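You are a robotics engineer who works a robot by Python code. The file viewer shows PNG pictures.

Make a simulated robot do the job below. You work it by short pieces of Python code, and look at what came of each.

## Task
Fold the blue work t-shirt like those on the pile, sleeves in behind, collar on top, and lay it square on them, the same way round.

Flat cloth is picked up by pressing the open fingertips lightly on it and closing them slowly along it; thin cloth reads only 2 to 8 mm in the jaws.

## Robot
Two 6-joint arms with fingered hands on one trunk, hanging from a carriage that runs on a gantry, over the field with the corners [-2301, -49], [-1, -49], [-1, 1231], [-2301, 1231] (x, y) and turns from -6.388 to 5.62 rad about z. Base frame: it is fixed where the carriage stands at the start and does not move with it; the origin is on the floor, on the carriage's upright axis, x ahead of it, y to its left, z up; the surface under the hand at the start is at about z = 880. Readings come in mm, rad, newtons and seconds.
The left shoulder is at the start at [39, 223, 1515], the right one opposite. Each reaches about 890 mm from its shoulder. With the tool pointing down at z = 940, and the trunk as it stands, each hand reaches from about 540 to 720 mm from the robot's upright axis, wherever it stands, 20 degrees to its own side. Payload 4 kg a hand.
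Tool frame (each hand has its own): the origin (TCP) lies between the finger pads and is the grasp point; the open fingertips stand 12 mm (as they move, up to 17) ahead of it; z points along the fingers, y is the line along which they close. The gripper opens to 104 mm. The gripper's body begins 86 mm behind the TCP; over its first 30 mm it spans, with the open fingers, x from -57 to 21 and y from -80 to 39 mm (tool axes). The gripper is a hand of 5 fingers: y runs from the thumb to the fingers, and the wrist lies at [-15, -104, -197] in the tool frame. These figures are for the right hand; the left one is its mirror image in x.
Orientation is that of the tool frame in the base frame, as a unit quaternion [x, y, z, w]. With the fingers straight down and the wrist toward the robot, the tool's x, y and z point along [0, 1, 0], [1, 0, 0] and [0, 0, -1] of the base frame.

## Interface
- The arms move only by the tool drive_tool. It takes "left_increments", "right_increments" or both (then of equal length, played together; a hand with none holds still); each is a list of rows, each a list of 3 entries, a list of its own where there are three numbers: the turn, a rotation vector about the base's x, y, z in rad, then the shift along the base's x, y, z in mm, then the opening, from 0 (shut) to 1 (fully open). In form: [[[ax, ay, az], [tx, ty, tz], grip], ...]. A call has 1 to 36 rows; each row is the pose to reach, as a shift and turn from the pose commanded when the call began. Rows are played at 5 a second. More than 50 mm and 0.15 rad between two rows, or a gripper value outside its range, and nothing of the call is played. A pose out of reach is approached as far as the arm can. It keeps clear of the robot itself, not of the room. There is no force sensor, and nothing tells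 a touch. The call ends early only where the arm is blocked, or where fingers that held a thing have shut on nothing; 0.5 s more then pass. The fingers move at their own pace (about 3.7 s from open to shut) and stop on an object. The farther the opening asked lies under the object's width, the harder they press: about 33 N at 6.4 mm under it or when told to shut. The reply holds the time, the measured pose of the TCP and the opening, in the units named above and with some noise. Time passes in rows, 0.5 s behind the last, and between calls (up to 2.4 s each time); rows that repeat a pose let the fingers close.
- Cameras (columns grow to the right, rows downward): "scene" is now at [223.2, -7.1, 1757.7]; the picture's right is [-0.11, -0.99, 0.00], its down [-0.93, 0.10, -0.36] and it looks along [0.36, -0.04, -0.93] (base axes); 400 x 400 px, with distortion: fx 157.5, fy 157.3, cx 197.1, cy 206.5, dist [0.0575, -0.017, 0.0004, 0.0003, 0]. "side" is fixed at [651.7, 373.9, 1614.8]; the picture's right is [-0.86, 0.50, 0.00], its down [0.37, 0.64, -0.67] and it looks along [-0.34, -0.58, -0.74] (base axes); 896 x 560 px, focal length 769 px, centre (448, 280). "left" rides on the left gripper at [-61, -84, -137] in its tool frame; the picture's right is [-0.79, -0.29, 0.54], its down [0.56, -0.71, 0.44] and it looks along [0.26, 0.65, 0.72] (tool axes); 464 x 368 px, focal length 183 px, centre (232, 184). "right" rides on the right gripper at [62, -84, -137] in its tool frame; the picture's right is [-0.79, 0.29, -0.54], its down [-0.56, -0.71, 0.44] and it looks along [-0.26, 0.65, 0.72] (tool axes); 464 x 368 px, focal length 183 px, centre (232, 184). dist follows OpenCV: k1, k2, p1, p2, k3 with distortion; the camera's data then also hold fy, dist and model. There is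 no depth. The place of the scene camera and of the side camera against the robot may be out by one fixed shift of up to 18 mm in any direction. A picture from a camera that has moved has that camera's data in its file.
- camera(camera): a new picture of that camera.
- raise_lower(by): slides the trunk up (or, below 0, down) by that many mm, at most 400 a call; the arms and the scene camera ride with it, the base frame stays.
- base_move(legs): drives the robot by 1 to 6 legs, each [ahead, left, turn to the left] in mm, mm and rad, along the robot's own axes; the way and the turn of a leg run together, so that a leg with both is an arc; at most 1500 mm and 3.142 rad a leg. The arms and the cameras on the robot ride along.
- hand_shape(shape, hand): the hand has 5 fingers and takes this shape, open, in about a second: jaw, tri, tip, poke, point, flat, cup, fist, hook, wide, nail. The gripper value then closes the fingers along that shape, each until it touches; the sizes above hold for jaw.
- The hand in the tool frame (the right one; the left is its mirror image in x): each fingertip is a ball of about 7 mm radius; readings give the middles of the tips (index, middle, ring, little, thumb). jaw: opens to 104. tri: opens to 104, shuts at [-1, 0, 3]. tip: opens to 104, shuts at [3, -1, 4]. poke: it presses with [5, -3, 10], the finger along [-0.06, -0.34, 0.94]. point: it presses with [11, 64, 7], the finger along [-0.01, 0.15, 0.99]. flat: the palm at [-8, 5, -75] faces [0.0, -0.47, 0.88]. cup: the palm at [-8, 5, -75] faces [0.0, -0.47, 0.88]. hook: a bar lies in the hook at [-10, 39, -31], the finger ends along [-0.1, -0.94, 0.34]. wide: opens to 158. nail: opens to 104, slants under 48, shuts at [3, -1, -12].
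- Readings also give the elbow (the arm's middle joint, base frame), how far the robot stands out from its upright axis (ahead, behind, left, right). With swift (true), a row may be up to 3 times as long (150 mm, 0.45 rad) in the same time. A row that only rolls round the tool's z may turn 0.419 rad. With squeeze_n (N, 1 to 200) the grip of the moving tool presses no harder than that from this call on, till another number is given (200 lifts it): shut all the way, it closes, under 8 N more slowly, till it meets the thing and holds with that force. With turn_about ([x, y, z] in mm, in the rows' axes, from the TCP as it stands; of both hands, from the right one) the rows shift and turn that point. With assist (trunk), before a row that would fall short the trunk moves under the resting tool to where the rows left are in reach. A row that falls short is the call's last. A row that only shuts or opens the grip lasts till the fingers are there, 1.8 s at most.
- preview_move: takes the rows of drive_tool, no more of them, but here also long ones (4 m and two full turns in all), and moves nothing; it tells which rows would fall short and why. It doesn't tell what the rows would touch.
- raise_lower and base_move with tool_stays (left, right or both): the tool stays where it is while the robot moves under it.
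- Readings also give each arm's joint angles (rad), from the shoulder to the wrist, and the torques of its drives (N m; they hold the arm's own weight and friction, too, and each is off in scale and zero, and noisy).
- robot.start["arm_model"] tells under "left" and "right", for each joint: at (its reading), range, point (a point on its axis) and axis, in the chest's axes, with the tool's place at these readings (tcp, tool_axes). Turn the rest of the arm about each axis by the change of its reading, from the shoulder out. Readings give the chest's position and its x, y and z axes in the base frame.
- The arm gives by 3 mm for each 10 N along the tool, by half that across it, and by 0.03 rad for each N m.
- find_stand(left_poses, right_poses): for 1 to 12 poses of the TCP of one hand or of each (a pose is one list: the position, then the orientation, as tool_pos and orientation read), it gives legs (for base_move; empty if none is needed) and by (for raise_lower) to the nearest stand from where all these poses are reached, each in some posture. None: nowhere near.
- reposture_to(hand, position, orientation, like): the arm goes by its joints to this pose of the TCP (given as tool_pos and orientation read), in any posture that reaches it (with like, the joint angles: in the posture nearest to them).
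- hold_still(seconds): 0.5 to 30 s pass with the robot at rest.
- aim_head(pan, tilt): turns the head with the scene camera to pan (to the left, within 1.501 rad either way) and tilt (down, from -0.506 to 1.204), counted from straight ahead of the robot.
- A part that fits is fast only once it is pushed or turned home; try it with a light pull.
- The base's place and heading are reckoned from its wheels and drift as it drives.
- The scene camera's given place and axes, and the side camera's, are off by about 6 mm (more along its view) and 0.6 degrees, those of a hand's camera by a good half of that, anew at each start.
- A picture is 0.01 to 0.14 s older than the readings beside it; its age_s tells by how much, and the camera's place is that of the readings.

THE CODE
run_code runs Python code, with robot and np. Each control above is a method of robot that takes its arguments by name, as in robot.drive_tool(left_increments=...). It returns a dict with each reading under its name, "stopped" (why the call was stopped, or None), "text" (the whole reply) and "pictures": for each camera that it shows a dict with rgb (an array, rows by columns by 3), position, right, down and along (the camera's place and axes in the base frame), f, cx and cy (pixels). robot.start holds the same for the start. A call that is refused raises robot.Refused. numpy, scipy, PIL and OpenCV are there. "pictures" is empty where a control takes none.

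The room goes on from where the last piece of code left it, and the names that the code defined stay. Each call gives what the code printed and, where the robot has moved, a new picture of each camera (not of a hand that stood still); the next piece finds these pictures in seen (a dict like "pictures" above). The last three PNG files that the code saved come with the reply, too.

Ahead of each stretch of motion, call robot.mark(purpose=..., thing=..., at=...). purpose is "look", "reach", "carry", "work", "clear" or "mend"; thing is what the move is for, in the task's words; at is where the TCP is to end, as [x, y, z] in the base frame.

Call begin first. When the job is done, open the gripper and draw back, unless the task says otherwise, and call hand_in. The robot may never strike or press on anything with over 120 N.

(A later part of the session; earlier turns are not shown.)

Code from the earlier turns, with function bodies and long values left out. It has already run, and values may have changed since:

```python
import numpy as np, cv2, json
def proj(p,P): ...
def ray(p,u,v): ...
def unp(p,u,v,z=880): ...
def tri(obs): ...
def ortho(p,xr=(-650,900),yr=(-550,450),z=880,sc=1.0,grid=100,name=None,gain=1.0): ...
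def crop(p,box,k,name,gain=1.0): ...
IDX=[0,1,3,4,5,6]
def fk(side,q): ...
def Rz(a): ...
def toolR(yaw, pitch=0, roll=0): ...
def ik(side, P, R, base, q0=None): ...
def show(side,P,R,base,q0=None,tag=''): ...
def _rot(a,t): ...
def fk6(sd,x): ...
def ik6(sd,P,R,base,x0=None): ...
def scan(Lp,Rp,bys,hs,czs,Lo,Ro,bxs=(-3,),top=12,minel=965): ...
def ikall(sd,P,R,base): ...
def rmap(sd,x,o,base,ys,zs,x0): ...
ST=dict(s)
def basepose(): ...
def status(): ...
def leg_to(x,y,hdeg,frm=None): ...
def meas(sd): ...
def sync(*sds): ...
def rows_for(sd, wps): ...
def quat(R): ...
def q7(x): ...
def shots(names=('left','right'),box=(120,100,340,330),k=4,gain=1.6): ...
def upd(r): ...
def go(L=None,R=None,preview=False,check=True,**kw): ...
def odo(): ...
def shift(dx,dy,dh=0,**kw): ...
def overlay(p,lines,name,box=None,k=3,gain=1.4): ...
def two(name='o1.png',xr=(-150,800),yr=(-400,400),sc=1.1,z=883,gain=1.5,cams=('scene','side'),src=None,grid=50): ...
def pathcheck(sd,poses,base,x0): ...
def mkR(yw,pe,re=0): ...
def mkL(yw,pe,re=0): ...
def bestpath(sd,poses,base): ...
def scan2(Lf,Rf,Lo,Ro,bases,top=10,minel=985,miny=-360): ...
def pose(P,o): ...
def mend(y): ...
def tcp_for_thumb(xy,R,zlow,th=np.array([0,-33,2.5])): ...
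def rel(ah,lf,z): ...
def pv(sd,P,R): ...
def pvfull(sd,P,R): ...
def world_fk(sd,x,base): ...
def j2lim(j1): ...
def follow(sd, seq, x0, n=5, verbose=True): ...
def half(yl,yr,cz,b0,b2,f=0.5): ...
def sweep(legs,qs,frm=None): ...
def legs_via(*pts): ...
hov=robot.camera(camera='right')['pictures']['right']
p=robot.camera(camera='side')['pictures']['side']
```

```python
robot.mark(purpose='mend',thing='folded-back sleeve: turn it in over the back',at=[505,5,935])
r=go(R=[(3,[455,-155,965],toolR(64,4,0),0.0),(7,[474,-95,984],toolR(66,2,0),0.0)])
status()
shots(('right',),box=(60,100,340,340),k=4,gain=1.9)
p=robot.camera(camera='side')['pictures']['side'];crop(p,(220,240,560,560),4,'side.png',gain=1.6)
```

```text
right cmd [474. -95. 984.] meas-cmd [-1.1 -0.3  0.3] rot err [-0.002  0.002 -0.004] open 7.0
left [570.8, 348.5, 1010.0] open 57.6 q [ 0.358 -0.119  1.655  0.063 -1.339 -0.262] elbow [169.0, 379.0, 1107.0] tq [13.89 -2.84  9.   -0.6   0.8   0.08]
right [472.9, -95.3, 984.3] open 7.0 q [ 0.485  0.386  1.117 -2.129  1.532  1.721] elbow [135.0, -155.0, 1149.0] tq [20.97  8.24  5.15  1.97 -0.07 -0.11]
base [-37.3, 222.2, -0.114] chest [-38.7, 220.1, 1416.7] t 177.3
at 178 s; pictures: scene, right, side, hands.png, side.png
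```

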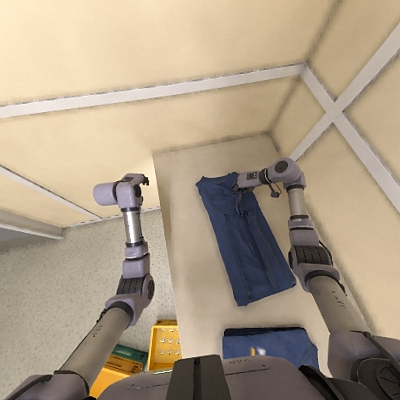

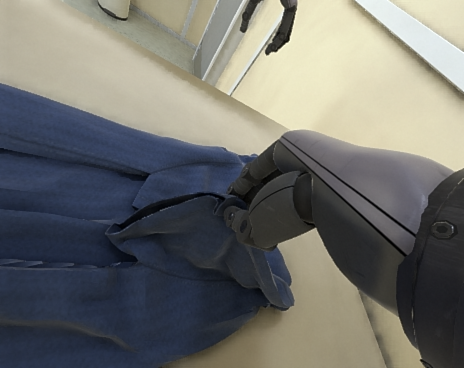

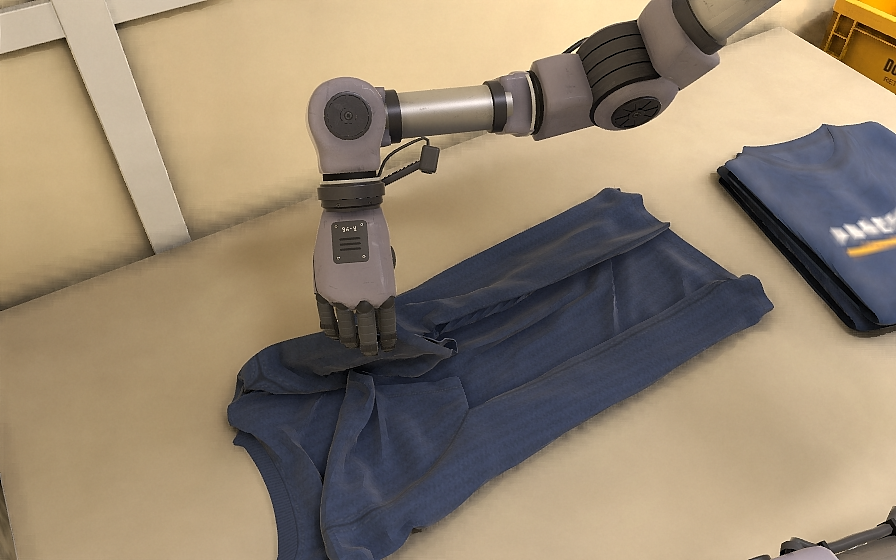

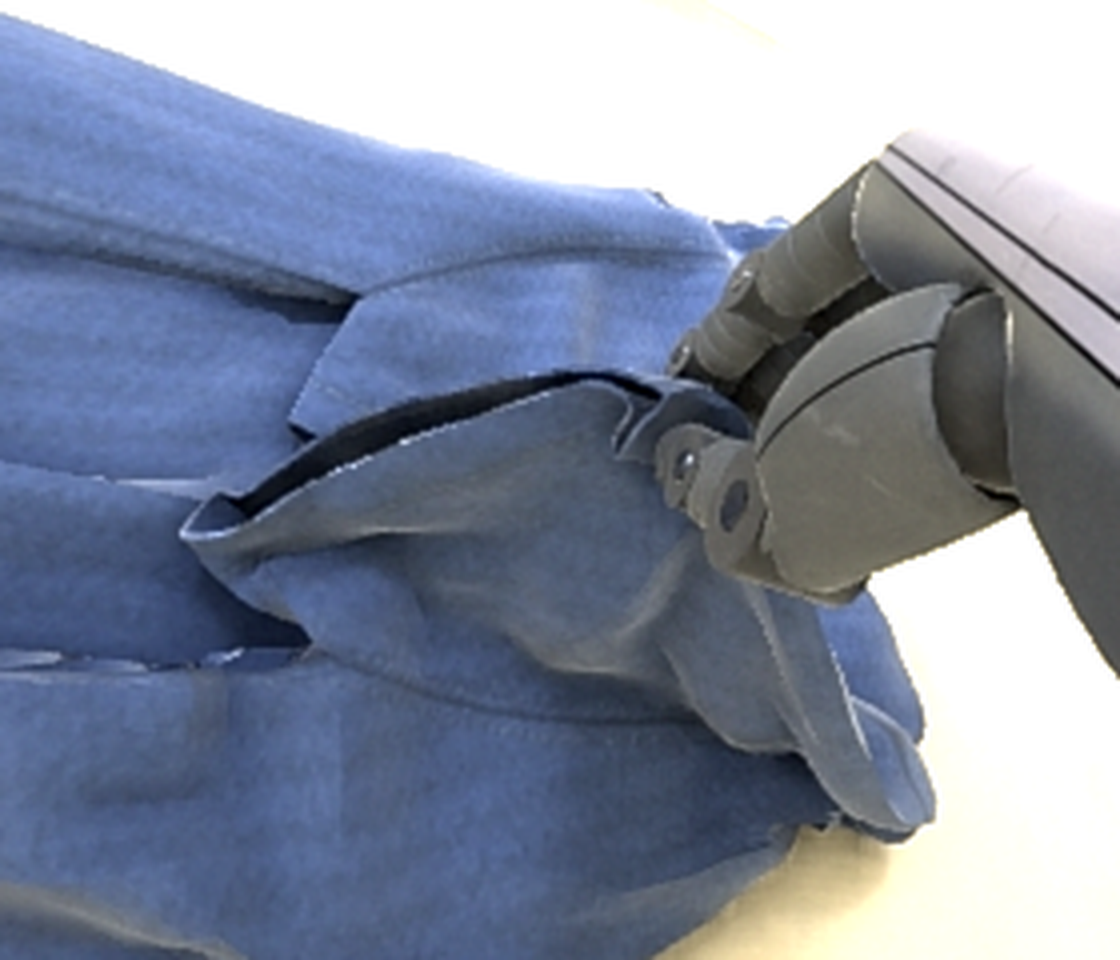

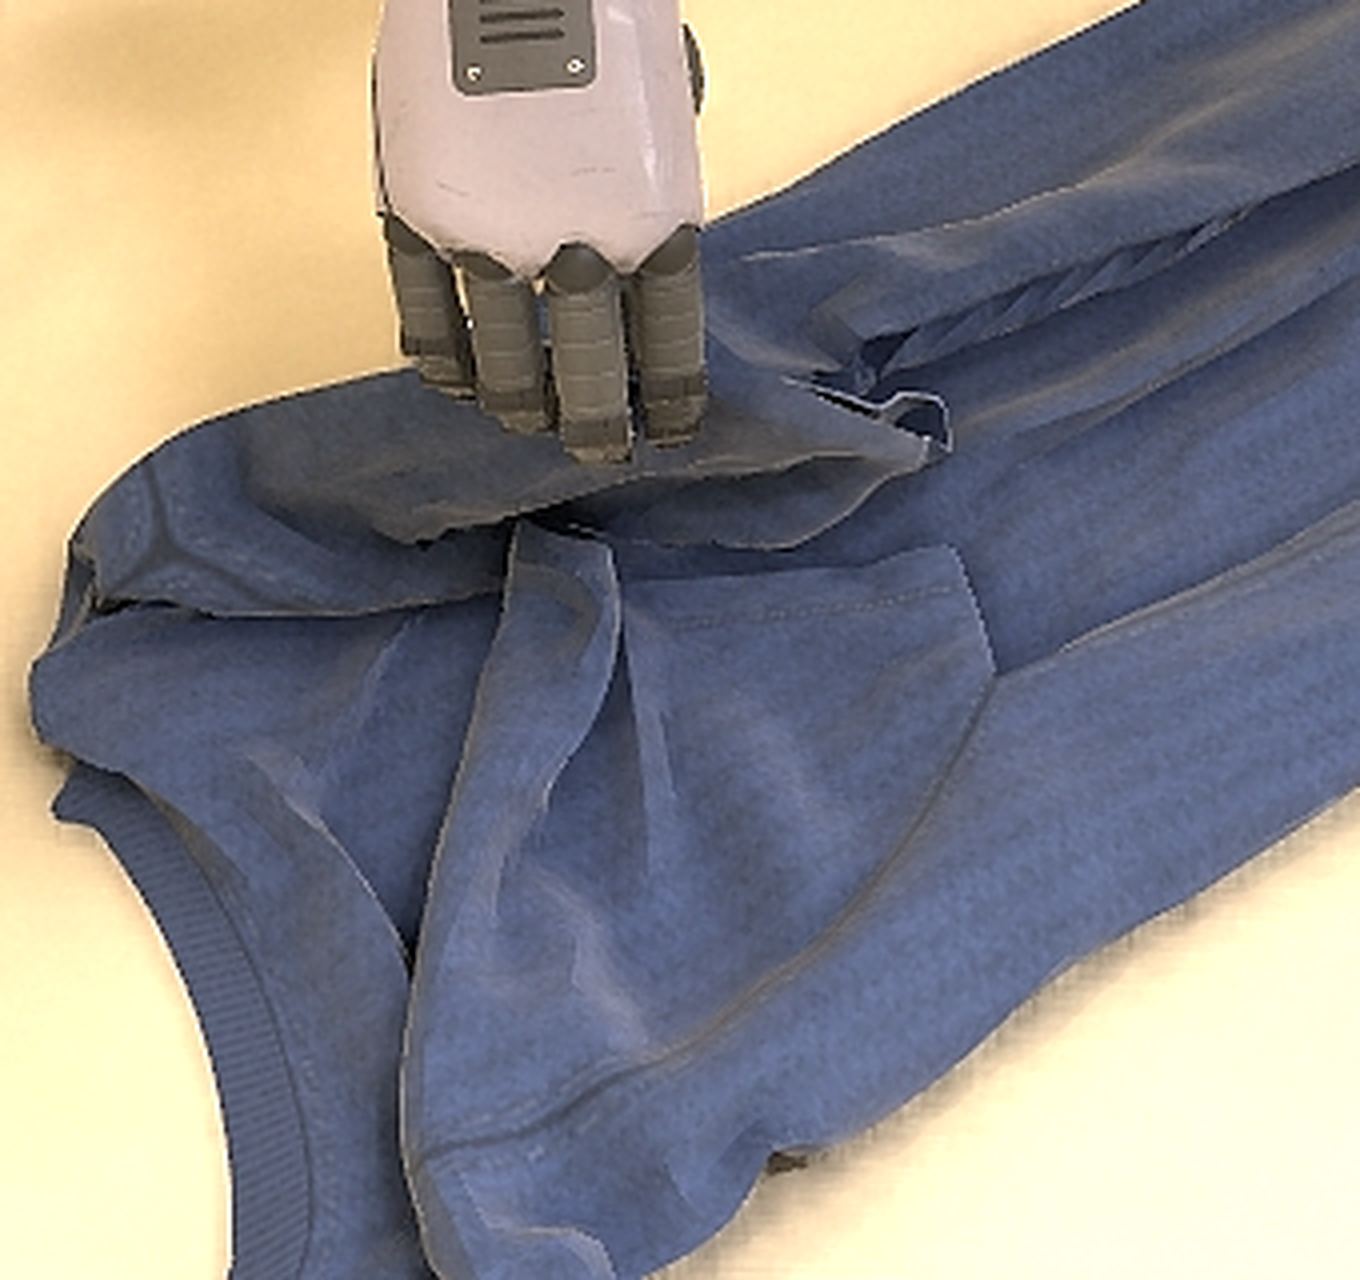

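```python
r=go(R=[(4,[490,-42,972],toolR(66,-2,0),0.0),(8,[503,-3,940],toolR(66,-6,0),0.0)])
status()
shots(('right',),box=(60,100,340,340),k=4,gain=1.9)
p=robot.camera(camera='side')['pictures']['side'];crop(p,(220,240,560,560),4,'side.png',gain=1.6)
```

```text
right cmd [503.  -3. 940.] meas-cmd [-0.7 -0.4  0.7] rot err [ 0.004 -0.003 -0.003] open 7.0
left [570.9, 348.4, 1010.1] open 57.6 q [ 0.358 -0.119  1.655  0.063 -1.339 -0.262] elbow [169.0, 379.0, 1107.0] tq [14.08 -2.33  8.93 -0.55  0.77  0.02]
right [502.3, -3.4, 940.7] open 7.0 q [ 0.538  0.145  1.049 -2.485  1.468  1.784] elbow [169.0, -78.0, 1140.0] tq [22.81  1.17  5.58  1.95 -0.19 -0.07]
base [-37.3, 222.2, -0.114] chest [-38.6, 220.0, 1416.7] t 183.0
at 184 s; pictures: scene, right, side, hands.png, side.png
```

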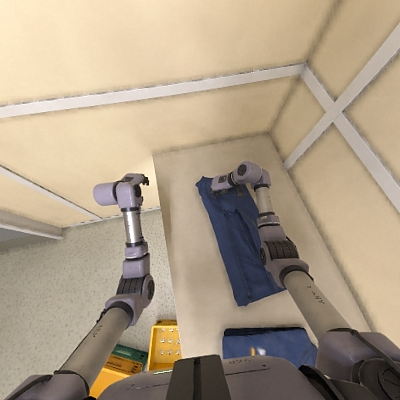

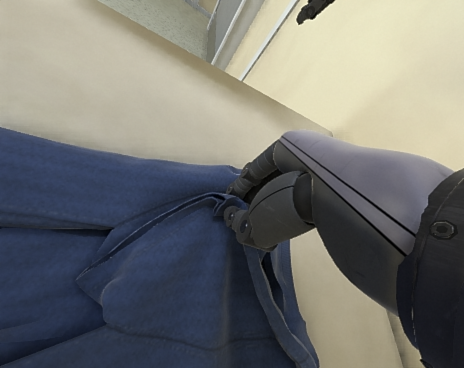

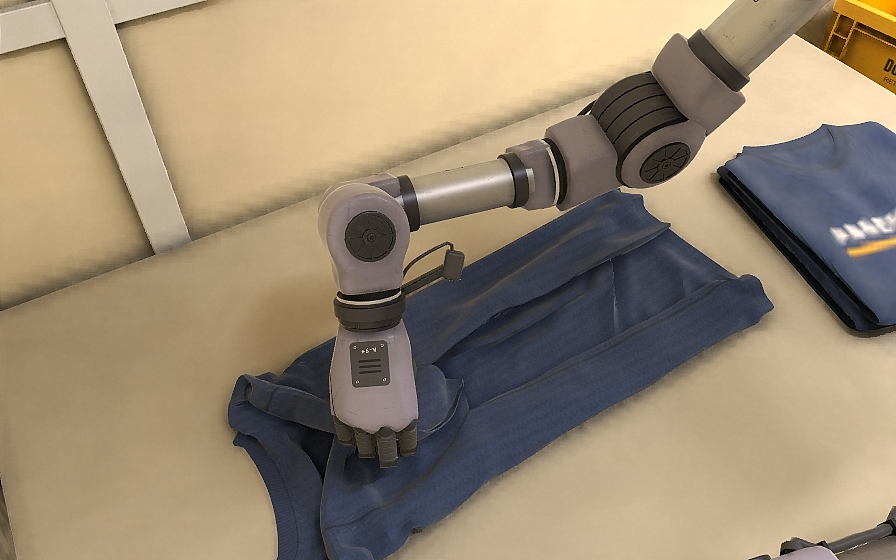

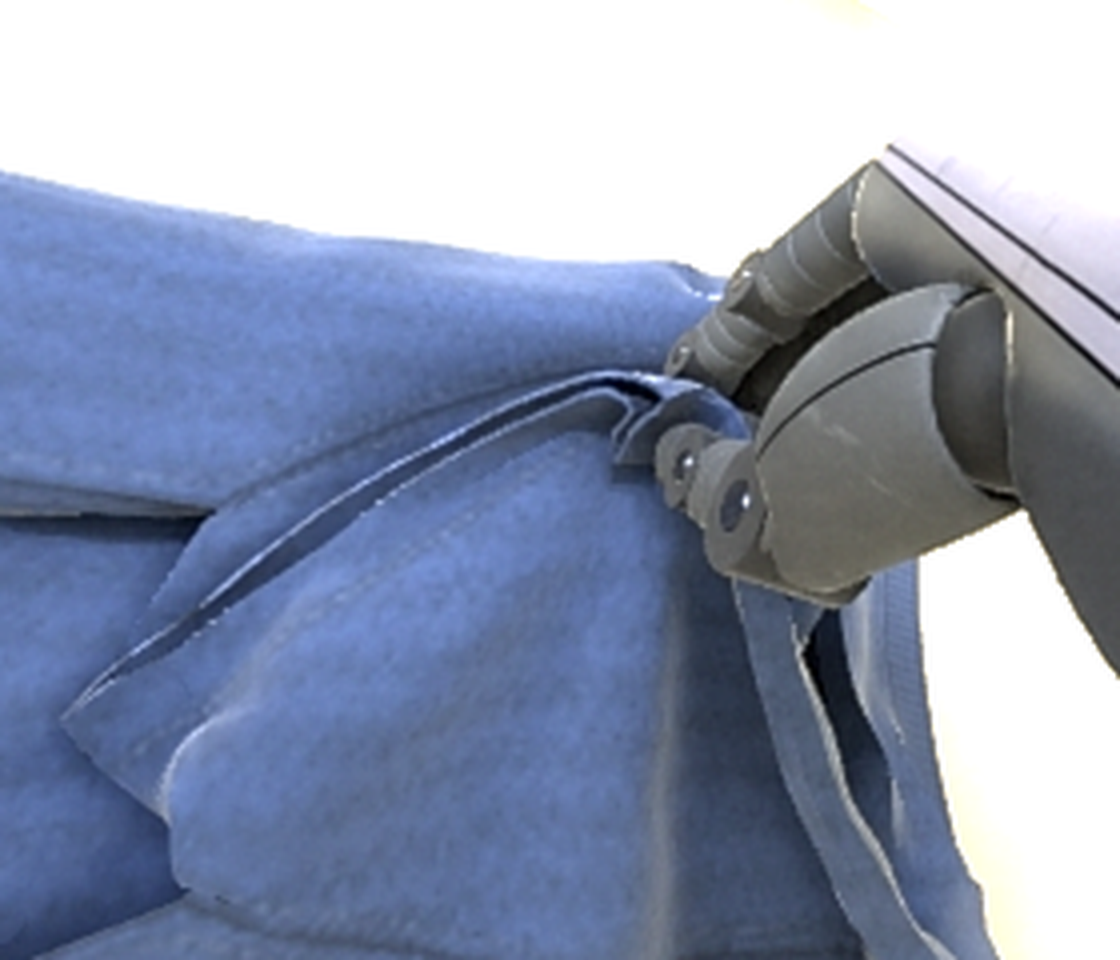

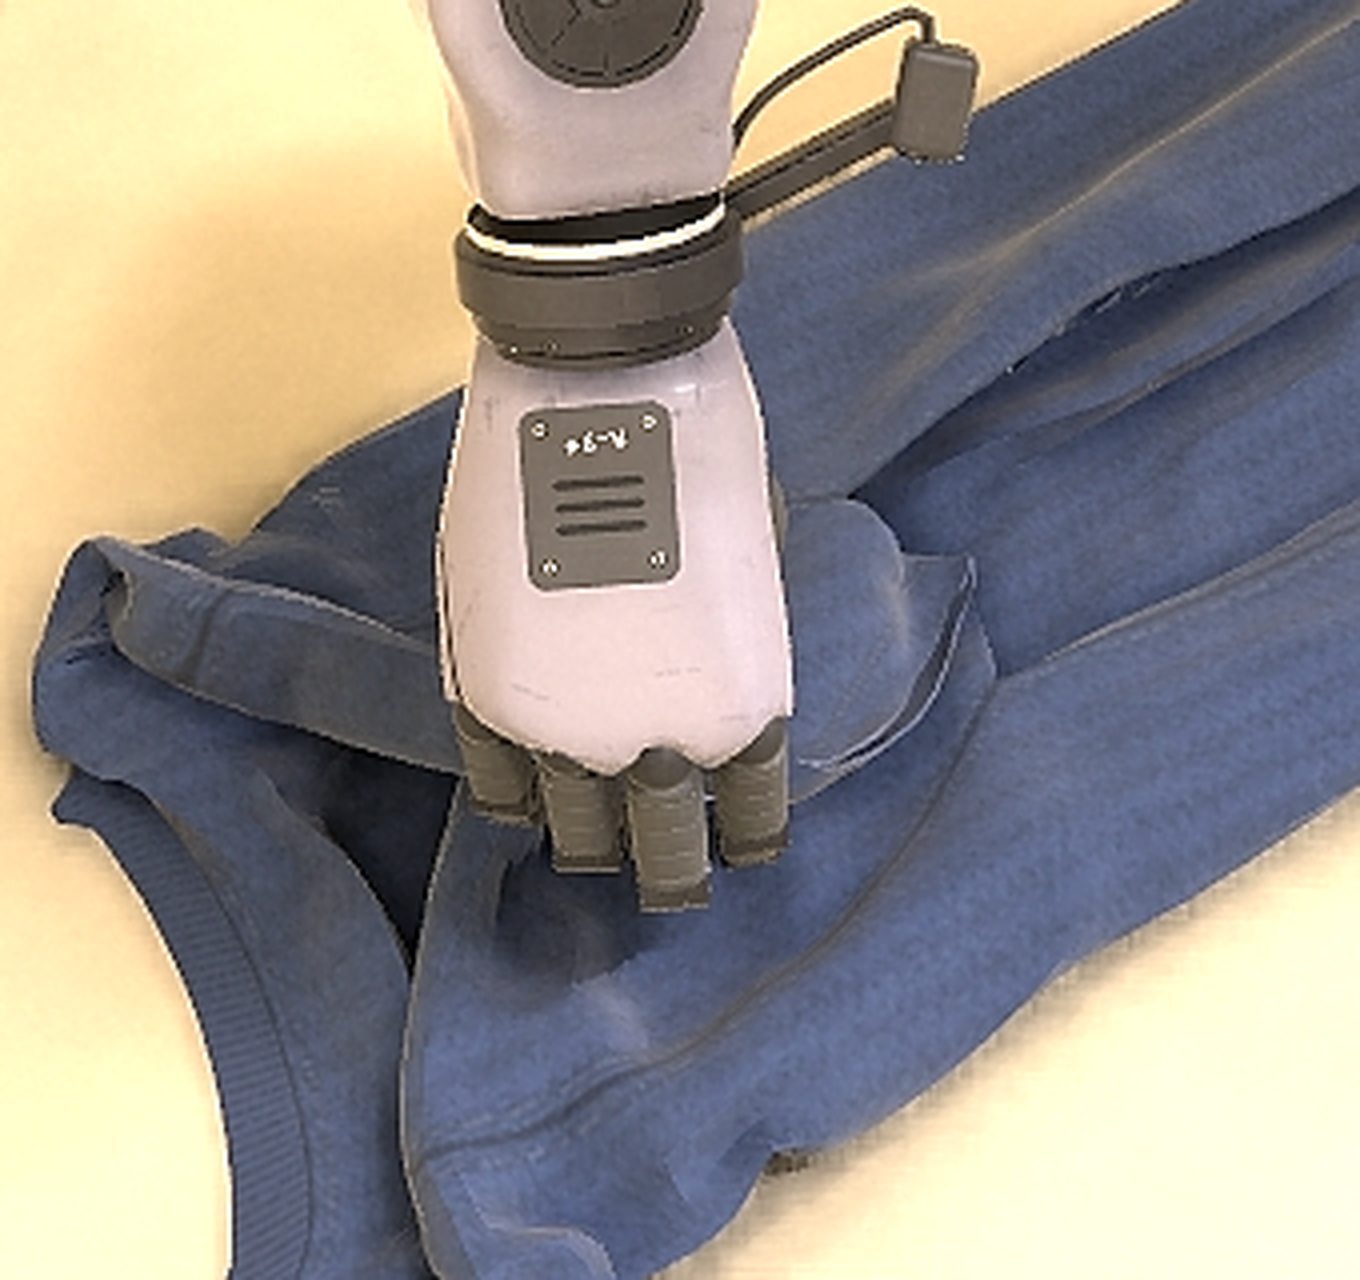

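```python
robot.mark(purpose='clear',thing='sleeve of the blue t-shirt',at=[590,40,975])
r=go(R=[(2,[510,2,928],toolR(62,0,0),0.0),(8,[531,22,925],toolR(52,6,0),0.4),(13,[572,56,925],toolR(45,10,0),0.42),(17,[590,50,975],toolR(40,10,0),0.42)])
status()
shots(('right',),box=(0,100,340,368),k=4,gain=1.9)
p=robot.camera(camera='side')['pictures']['side'];crop(p,(200,240,560,560),4,'side.png',gain=1.6)
s2=two('o1.png',xr=(300,720),yr=(-260,160),sc=1.8,z=890,cams=('scene','right'))
```

```text
right cmd [590.  50. 975.] meas-cmd [-1.5 -0.7 -0.2] rot err [-0.001 -0.002  0.002] open 43.4
left [570.8, 348.8, 1010.0] open 57.6 q [ 0.358 -0.119  1.655  0.065 -1.339 -0.26 ] elbow [169.0, 380.0, 1107.0] tq [14.31 -3.23  8.73 -0.72  0.69 -0.04]
right [588.5, 49.3, 974.8] open 43.4 q [ 0.562  0.063  1.007 -2.41   1.063  2.11 ] elbow [180.0, -51.0, 1142.0] tq [24.63  0.08  5.37  1.91 -0.43 -0.08]
base [-37.3, 222.2, -0.114] chest [-38.6, 220.2, 1416.6] t 187.5
at 188 s; pictures: scene, right, side, hands.png, side.png, o1.png
```

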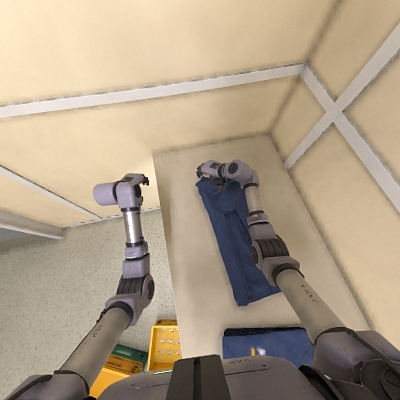

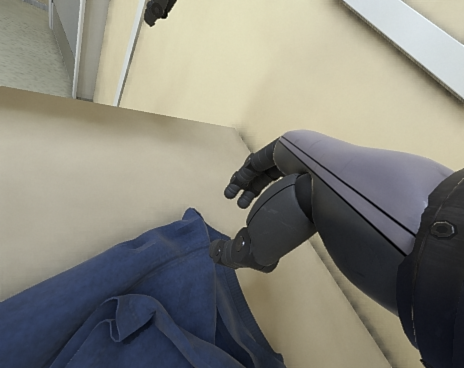

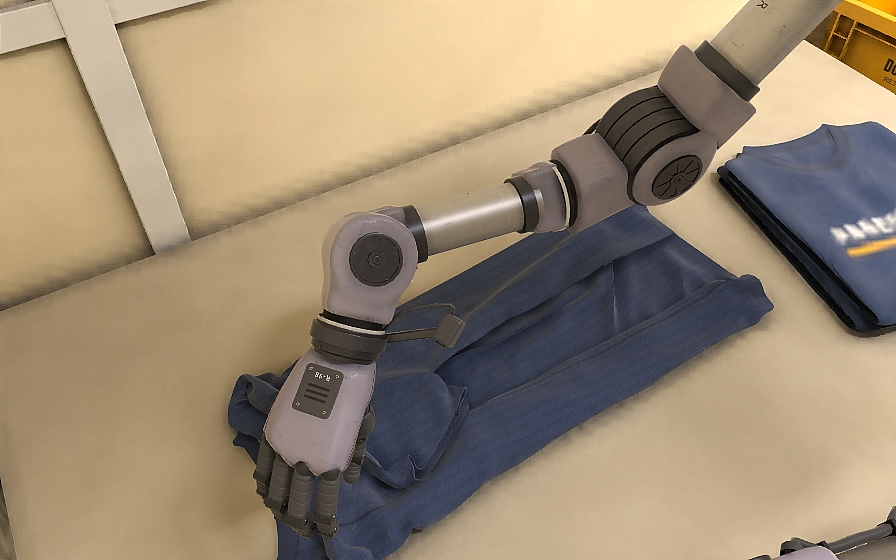

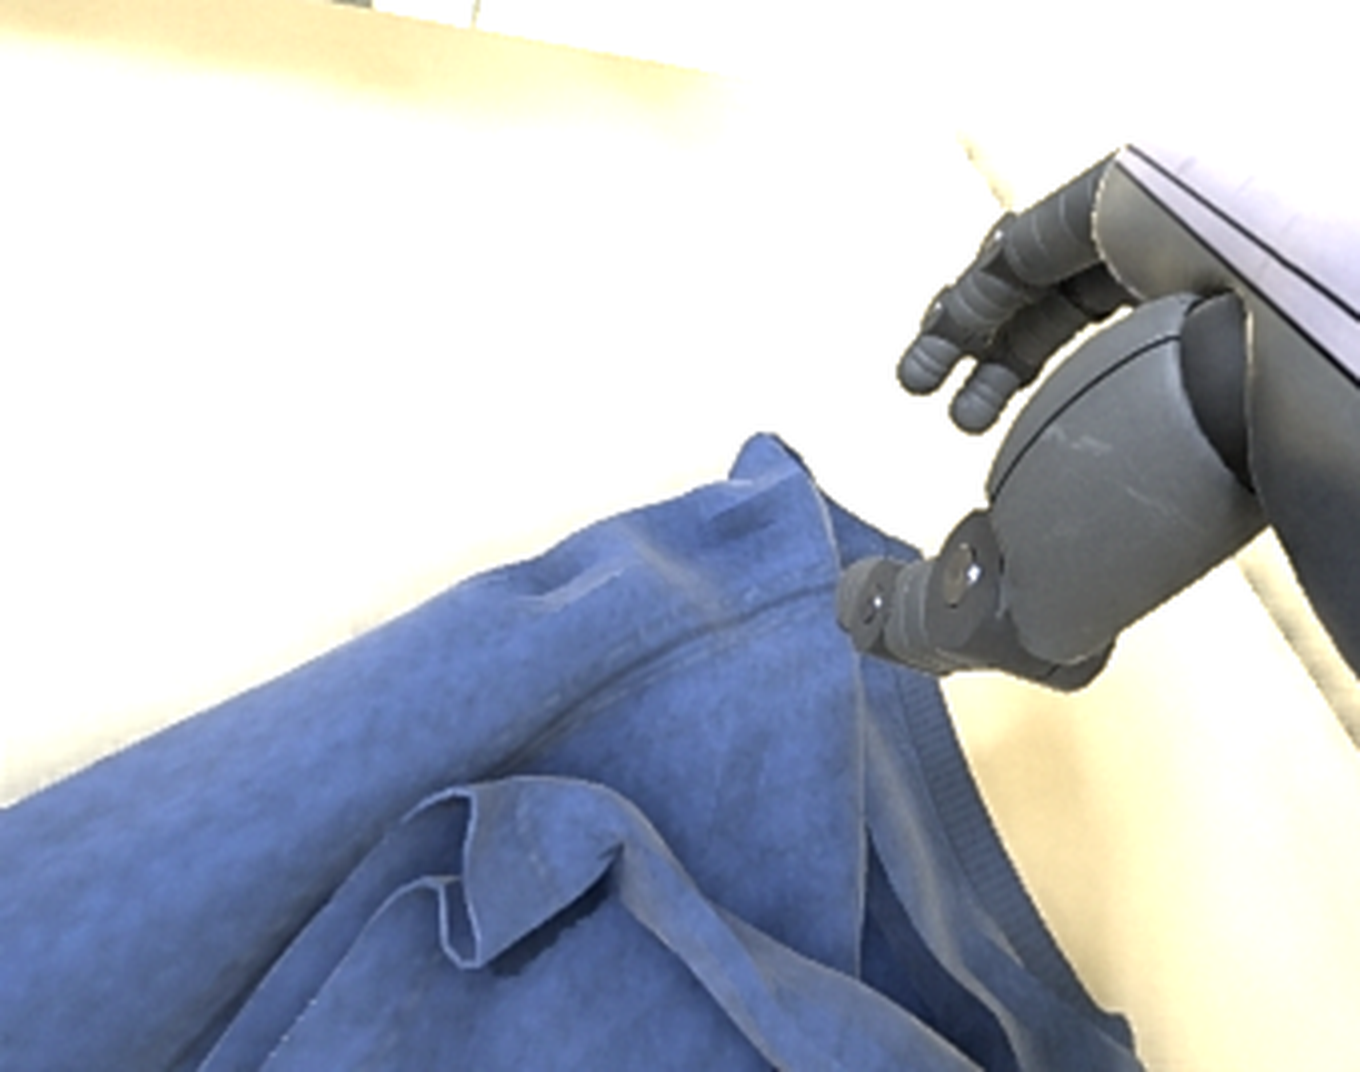

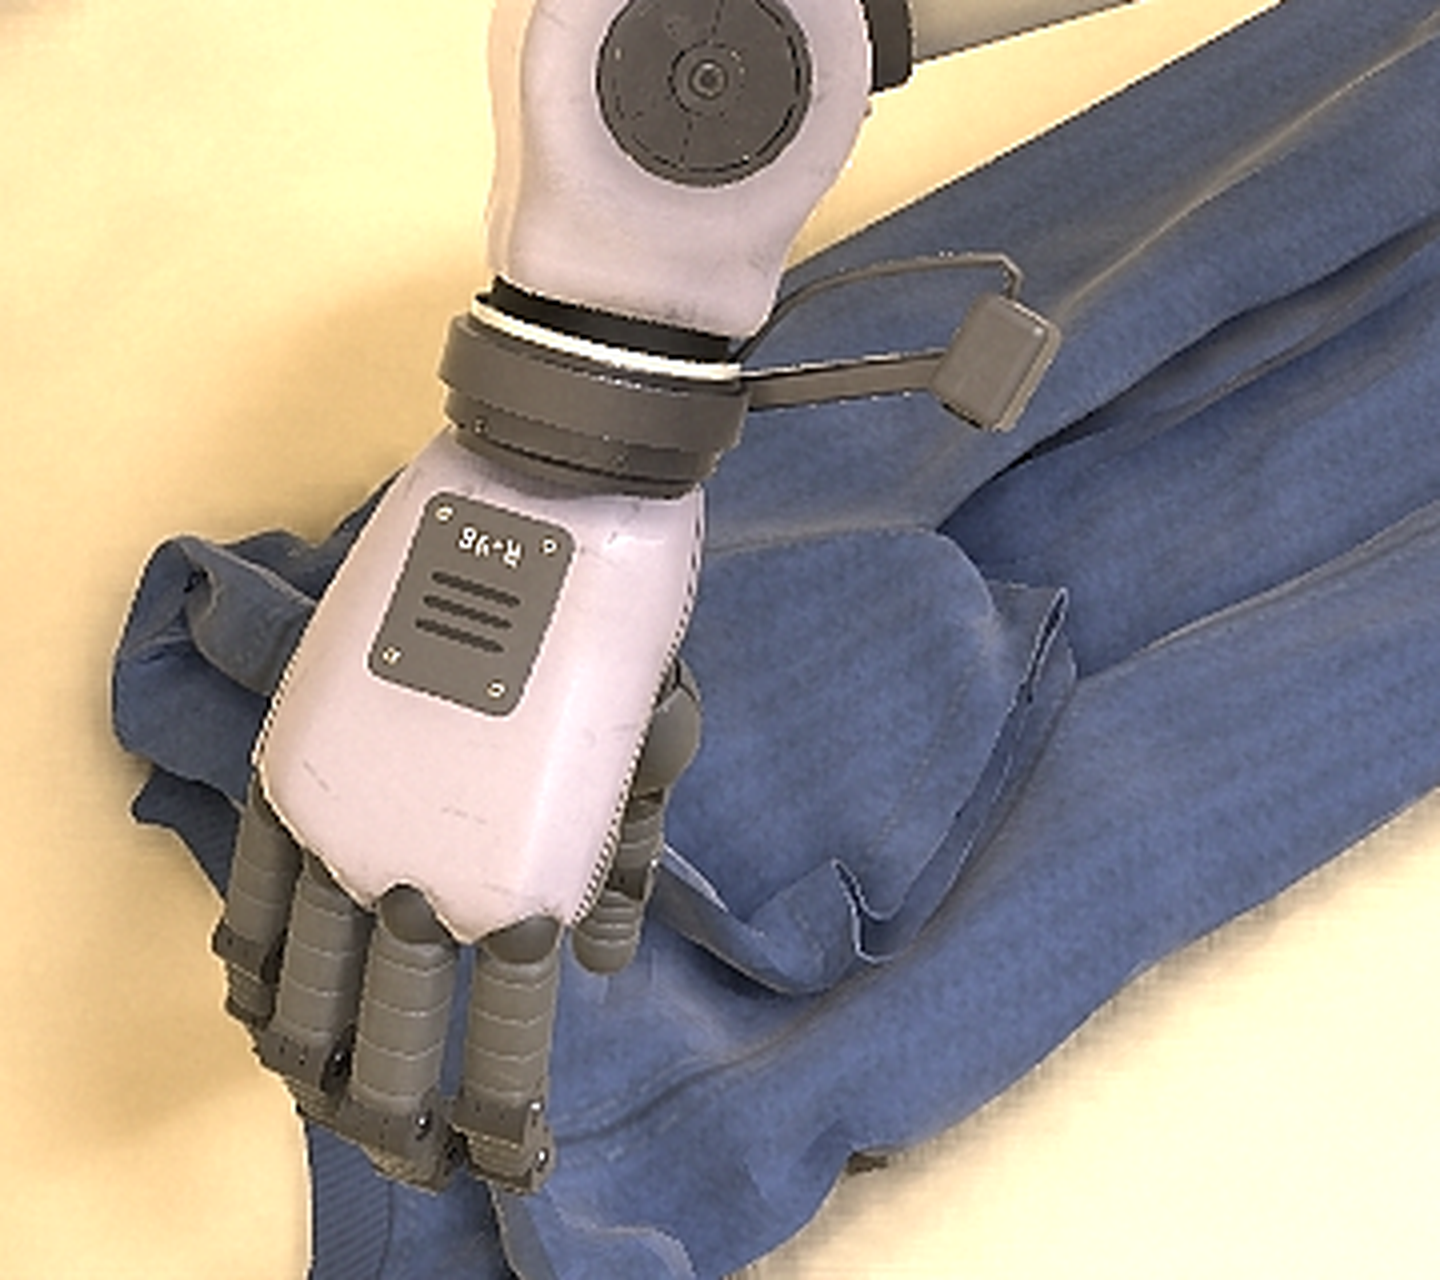

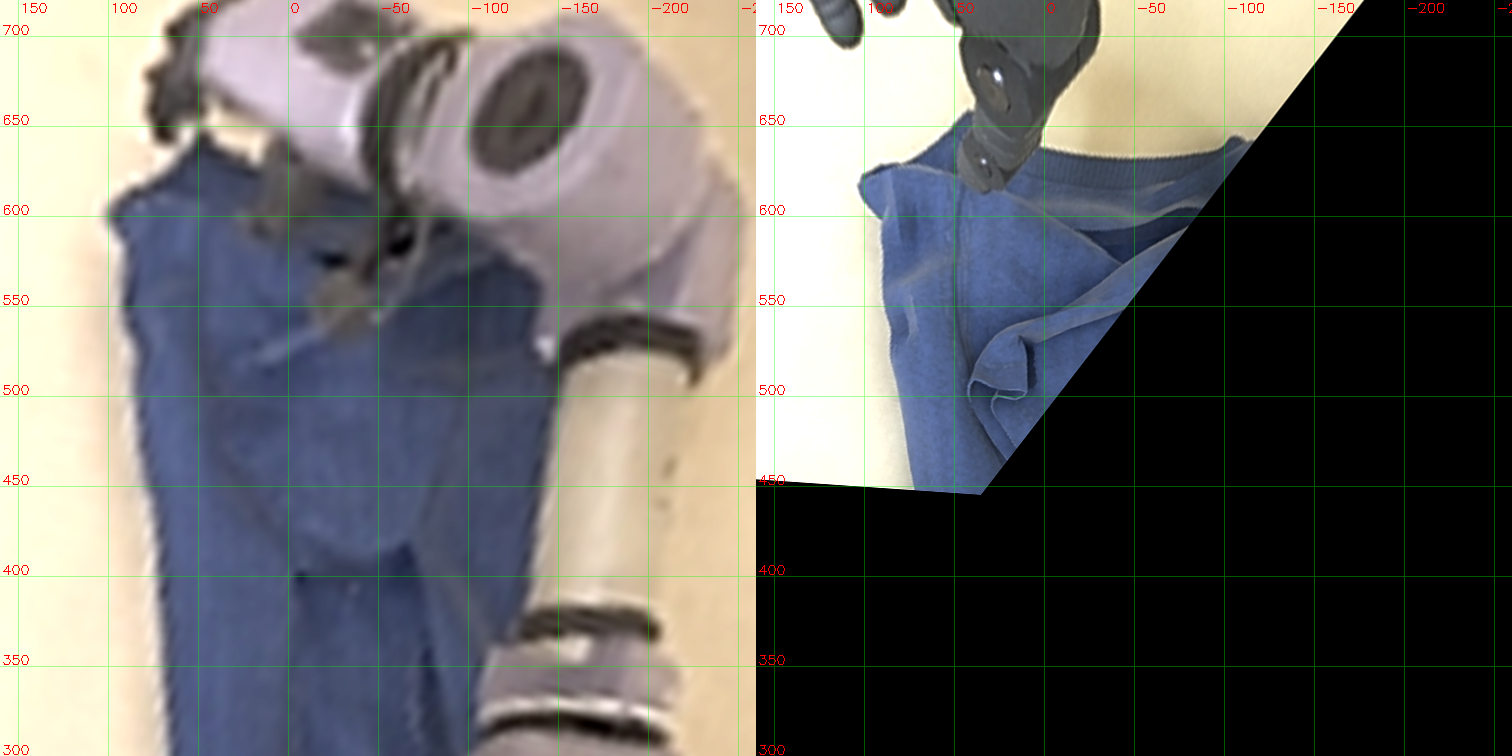

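```python
Rt=toolR(30,13,0)
th=np.array(ST['right_fingertips'][4]);print(th)
A=tcp_for_thumb((623,-82),Rt,879.5,th);B=tcp_for_thumb((651,-82),Rt,879.5,th);print(A,B)
qr=np.array(ST['right_joint angles'])[IDX];bs=basepose()
follow('right',[([590,50,975],(40,10,0),bs),(A,(30,13,0),bs),(B,(30,13,0),bs)],qr)
robot.mark(purpose='mend',thing='pleat behind the collar of the blue t-shirt',at=[float(v) for v in B])
up=np.array([0,0,1.])
r=go(R=[(4,np.array(A)+[0,25,55],toolR(32,13,0),0.42),(7,np.array(A)+up*12,Rt,0.42),(9,A,Rt,0.42),(10,A,Rt,0.42),(15,B,Rt,0.42)])
status()
shots(('right',),box=(0,100,340,368),k=4,gain=1.9)
p=robot.camera(camera='side')['pictures']['side'];crop(p,(160,240,520,560),4,'side.png',gain=1.6)
s2=two('o1.png',xr=(400,720),yr=(-260,160),sc=1.8,z=885,cams=('side','right'))
```

```text
[ -0.4 -29.2   2.3]
[np.float64(646.9917428270595), np.float64(-67.68648060511724), np.float64(895.3096219358468)] [np.float64(674.9917428270595), np.float64(-67.68648060511724), np.float64(895.3096219358468)]
  r [590, 50, 975] (40, 10, 0) m 0.45 [ 0.57  0.06  1.   -2.41  1.06  2.11] elb [ 182.  -51. 1143.] miny -66 minz 1112
  r [np.float64(646.9917428270595), np.float64(-67.68648060511724), np.float64(895.3096219358468)] (30, 13, 0) m -2.74 [ 0.95  0.17  0.03 -1.88  0.66  1.47] elb [ 291.  -81. 1296.] miny -151 minz 1182
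  r [np.float64(674.9917428270595), np.float64(-67.68648060511724), np.float64(895.3096219358468)] (30, 13, 0) m -3.44 [ 1.05  0.15  0.03 -1.78  0.62  1.36] elb [ 301.  -74. 1321.] miny -143 minz 1237
PREVIEW: ['right hand would fall short: row 7, 8, 9, 10, 11, 12, 13, 14, 15 (row 7: joint 3 at its end (1 is at the shoulder); short by 15.0 mm and 0.017 rad; the last pose is in reach with the trunk moved by -200.0 mm; with assist the robot looks for a place from which the rows are in reach)']
left [570.8, 348.8, 1010.0] open 57.6 q [ 0.358 -0.119  1.655  0.065 -1.339 -0.26 ] elbow [169.0, 380.0, 1107.0] tq [14.31 -3.23  8.73 -0.72  0.69 -0.04]
right [588.5, 49.3, 974.8] open 43.4 q [ 0.562  0.063  1.007 -2.41   1.063  2.11 ] elbow [180.0, -51.0, 1142.0] tq [24.63  0.08  5.37  1.91 -0.43 -0.08]
base [-37.3, 222.2, -0.114] chest [-38.6, 220.2, 1416.6] t 187.5
at 188 s; pictures: scene, side, hands.png, side.png, o1.png
```

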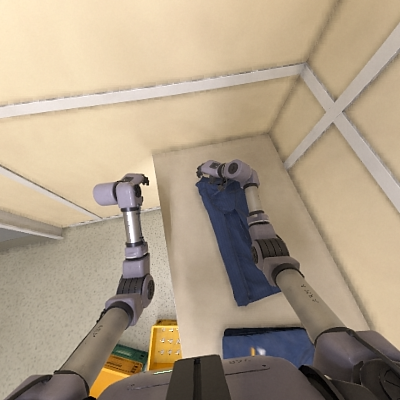

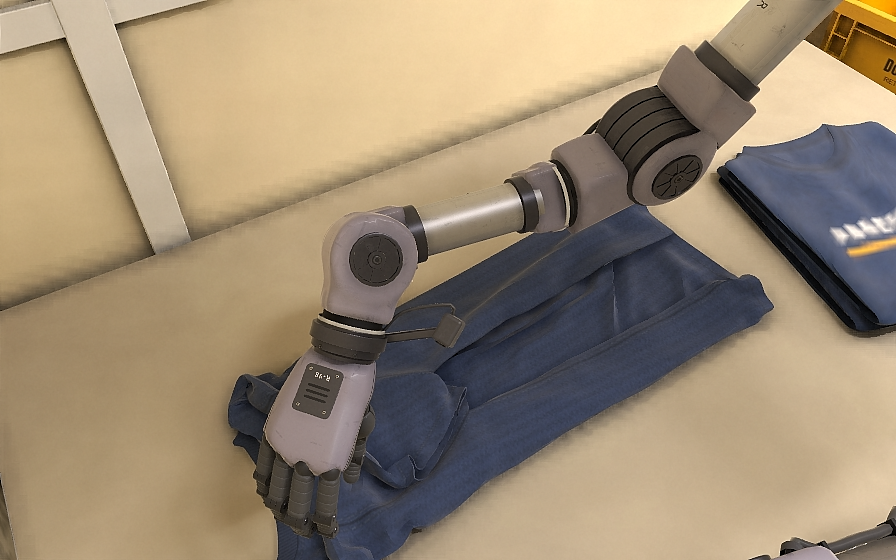

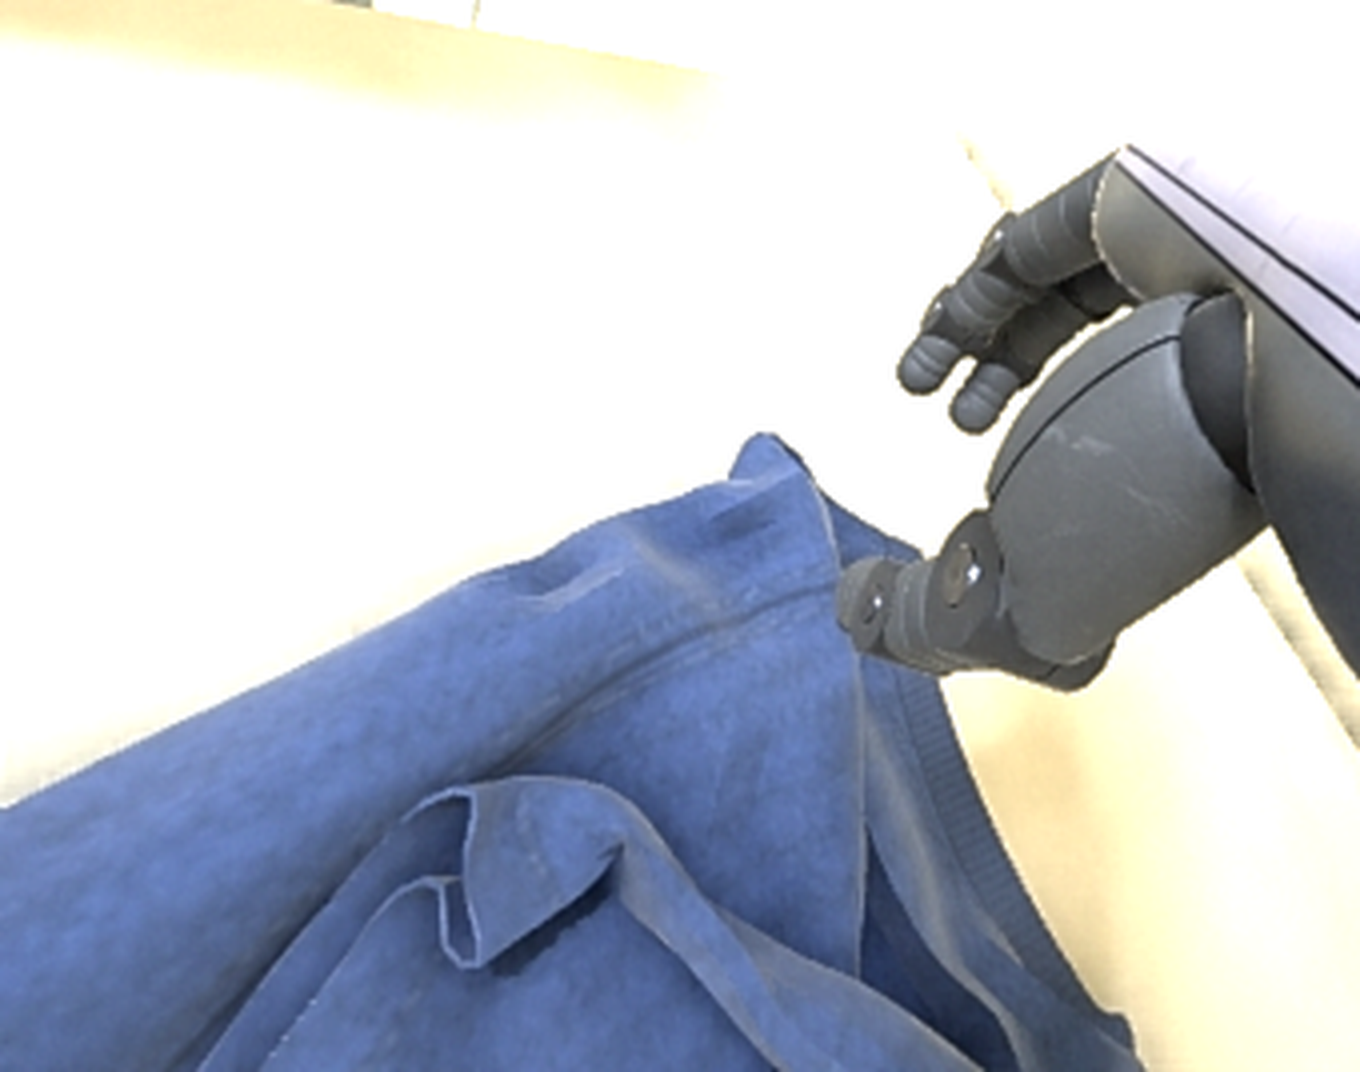

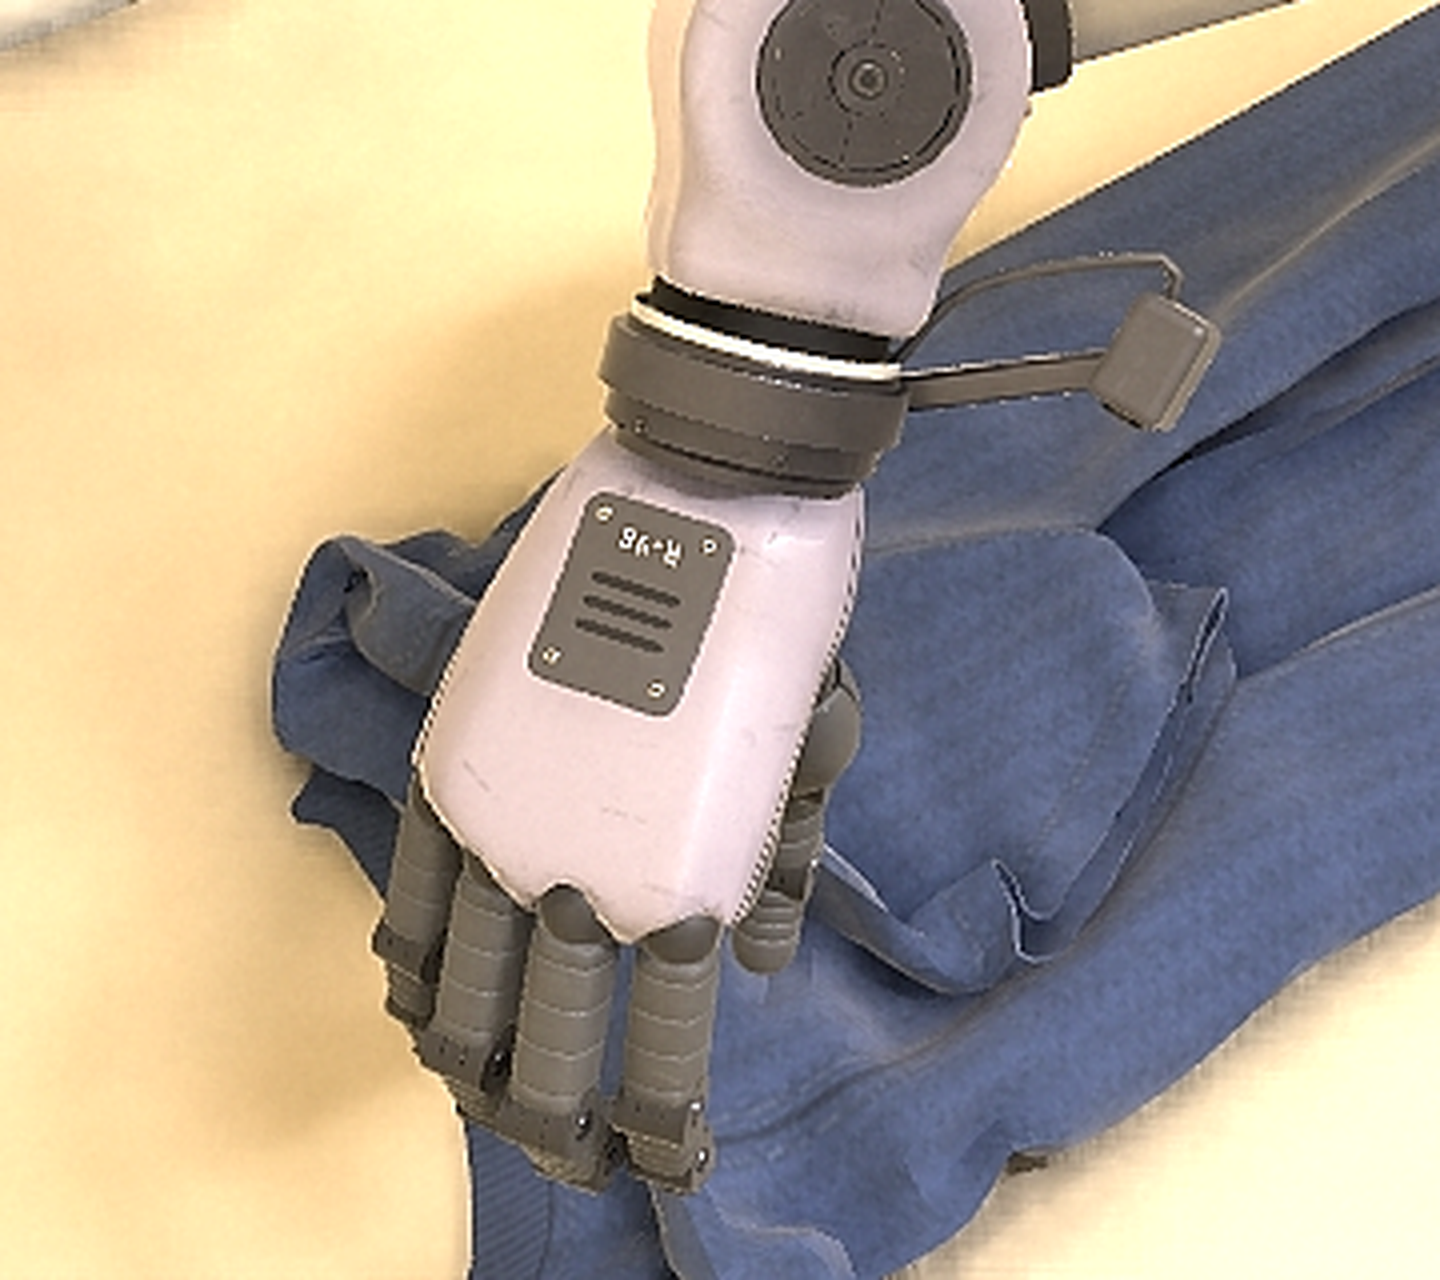

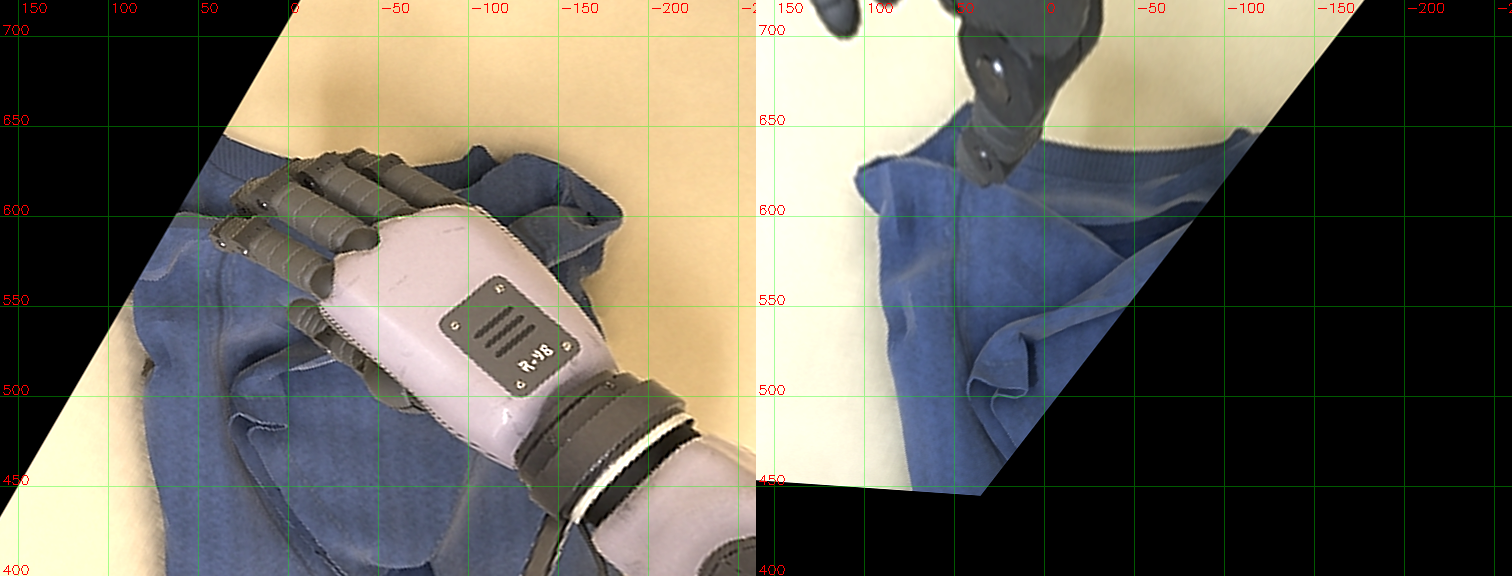

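```python
for by in (40,90,140):
  for h in (-6.5,-12):
    for o in ((25,13,0),(25,22,0),(20,22,5)):
        Rt=toolR(*o);A=tcp_for_thumb((623,-82),Rt,879.5,th);B=tcp_for_thumb((651,-82),Rt,879.5,th)
        bs=(-6,by,h,1416.7)
        w=follow('right',[([620,-80,975],(40,10,0),bs),(A,o,bs),(B,o,bs)],qr,verbose=False);print(by,h,o,round(w,2))
```

```text
40 -6.5 (25, 13, 0) 0.06
40 -6.5 (25, 22, 0) 0.15
40 -6.5 (20, 22, 5) 0.15
40 -12 (25, 13, 0) -1.35
40 -12 (25, 22, 0) -0.54
40 -12 (20, 22, 5) -0.52
90 -6.5 (25, 13, 0) 0.07
90 -6.5 (25, 22, 0) 0.15
90 -6.5 (20, 22, 5) 0.15
90 -12 (25, 13, 0) -1.27
90 -12 (25, 22, 0) -0.46
90 -12 (20, 22, 5) -0.46
140 -6.5 (25, 13, 0) 0.0
140 -6.5 (25, 22, 0) 0.1
140 -6.5 (20, 22, 5) 0.1
140 -12 (25, 13, 0) -1.41
140 -12 (25, 22, 0) -0.9
140 -12 (20, 22, 5) -0.91
at 188 s; pictures: none, as the robot has not moved
```

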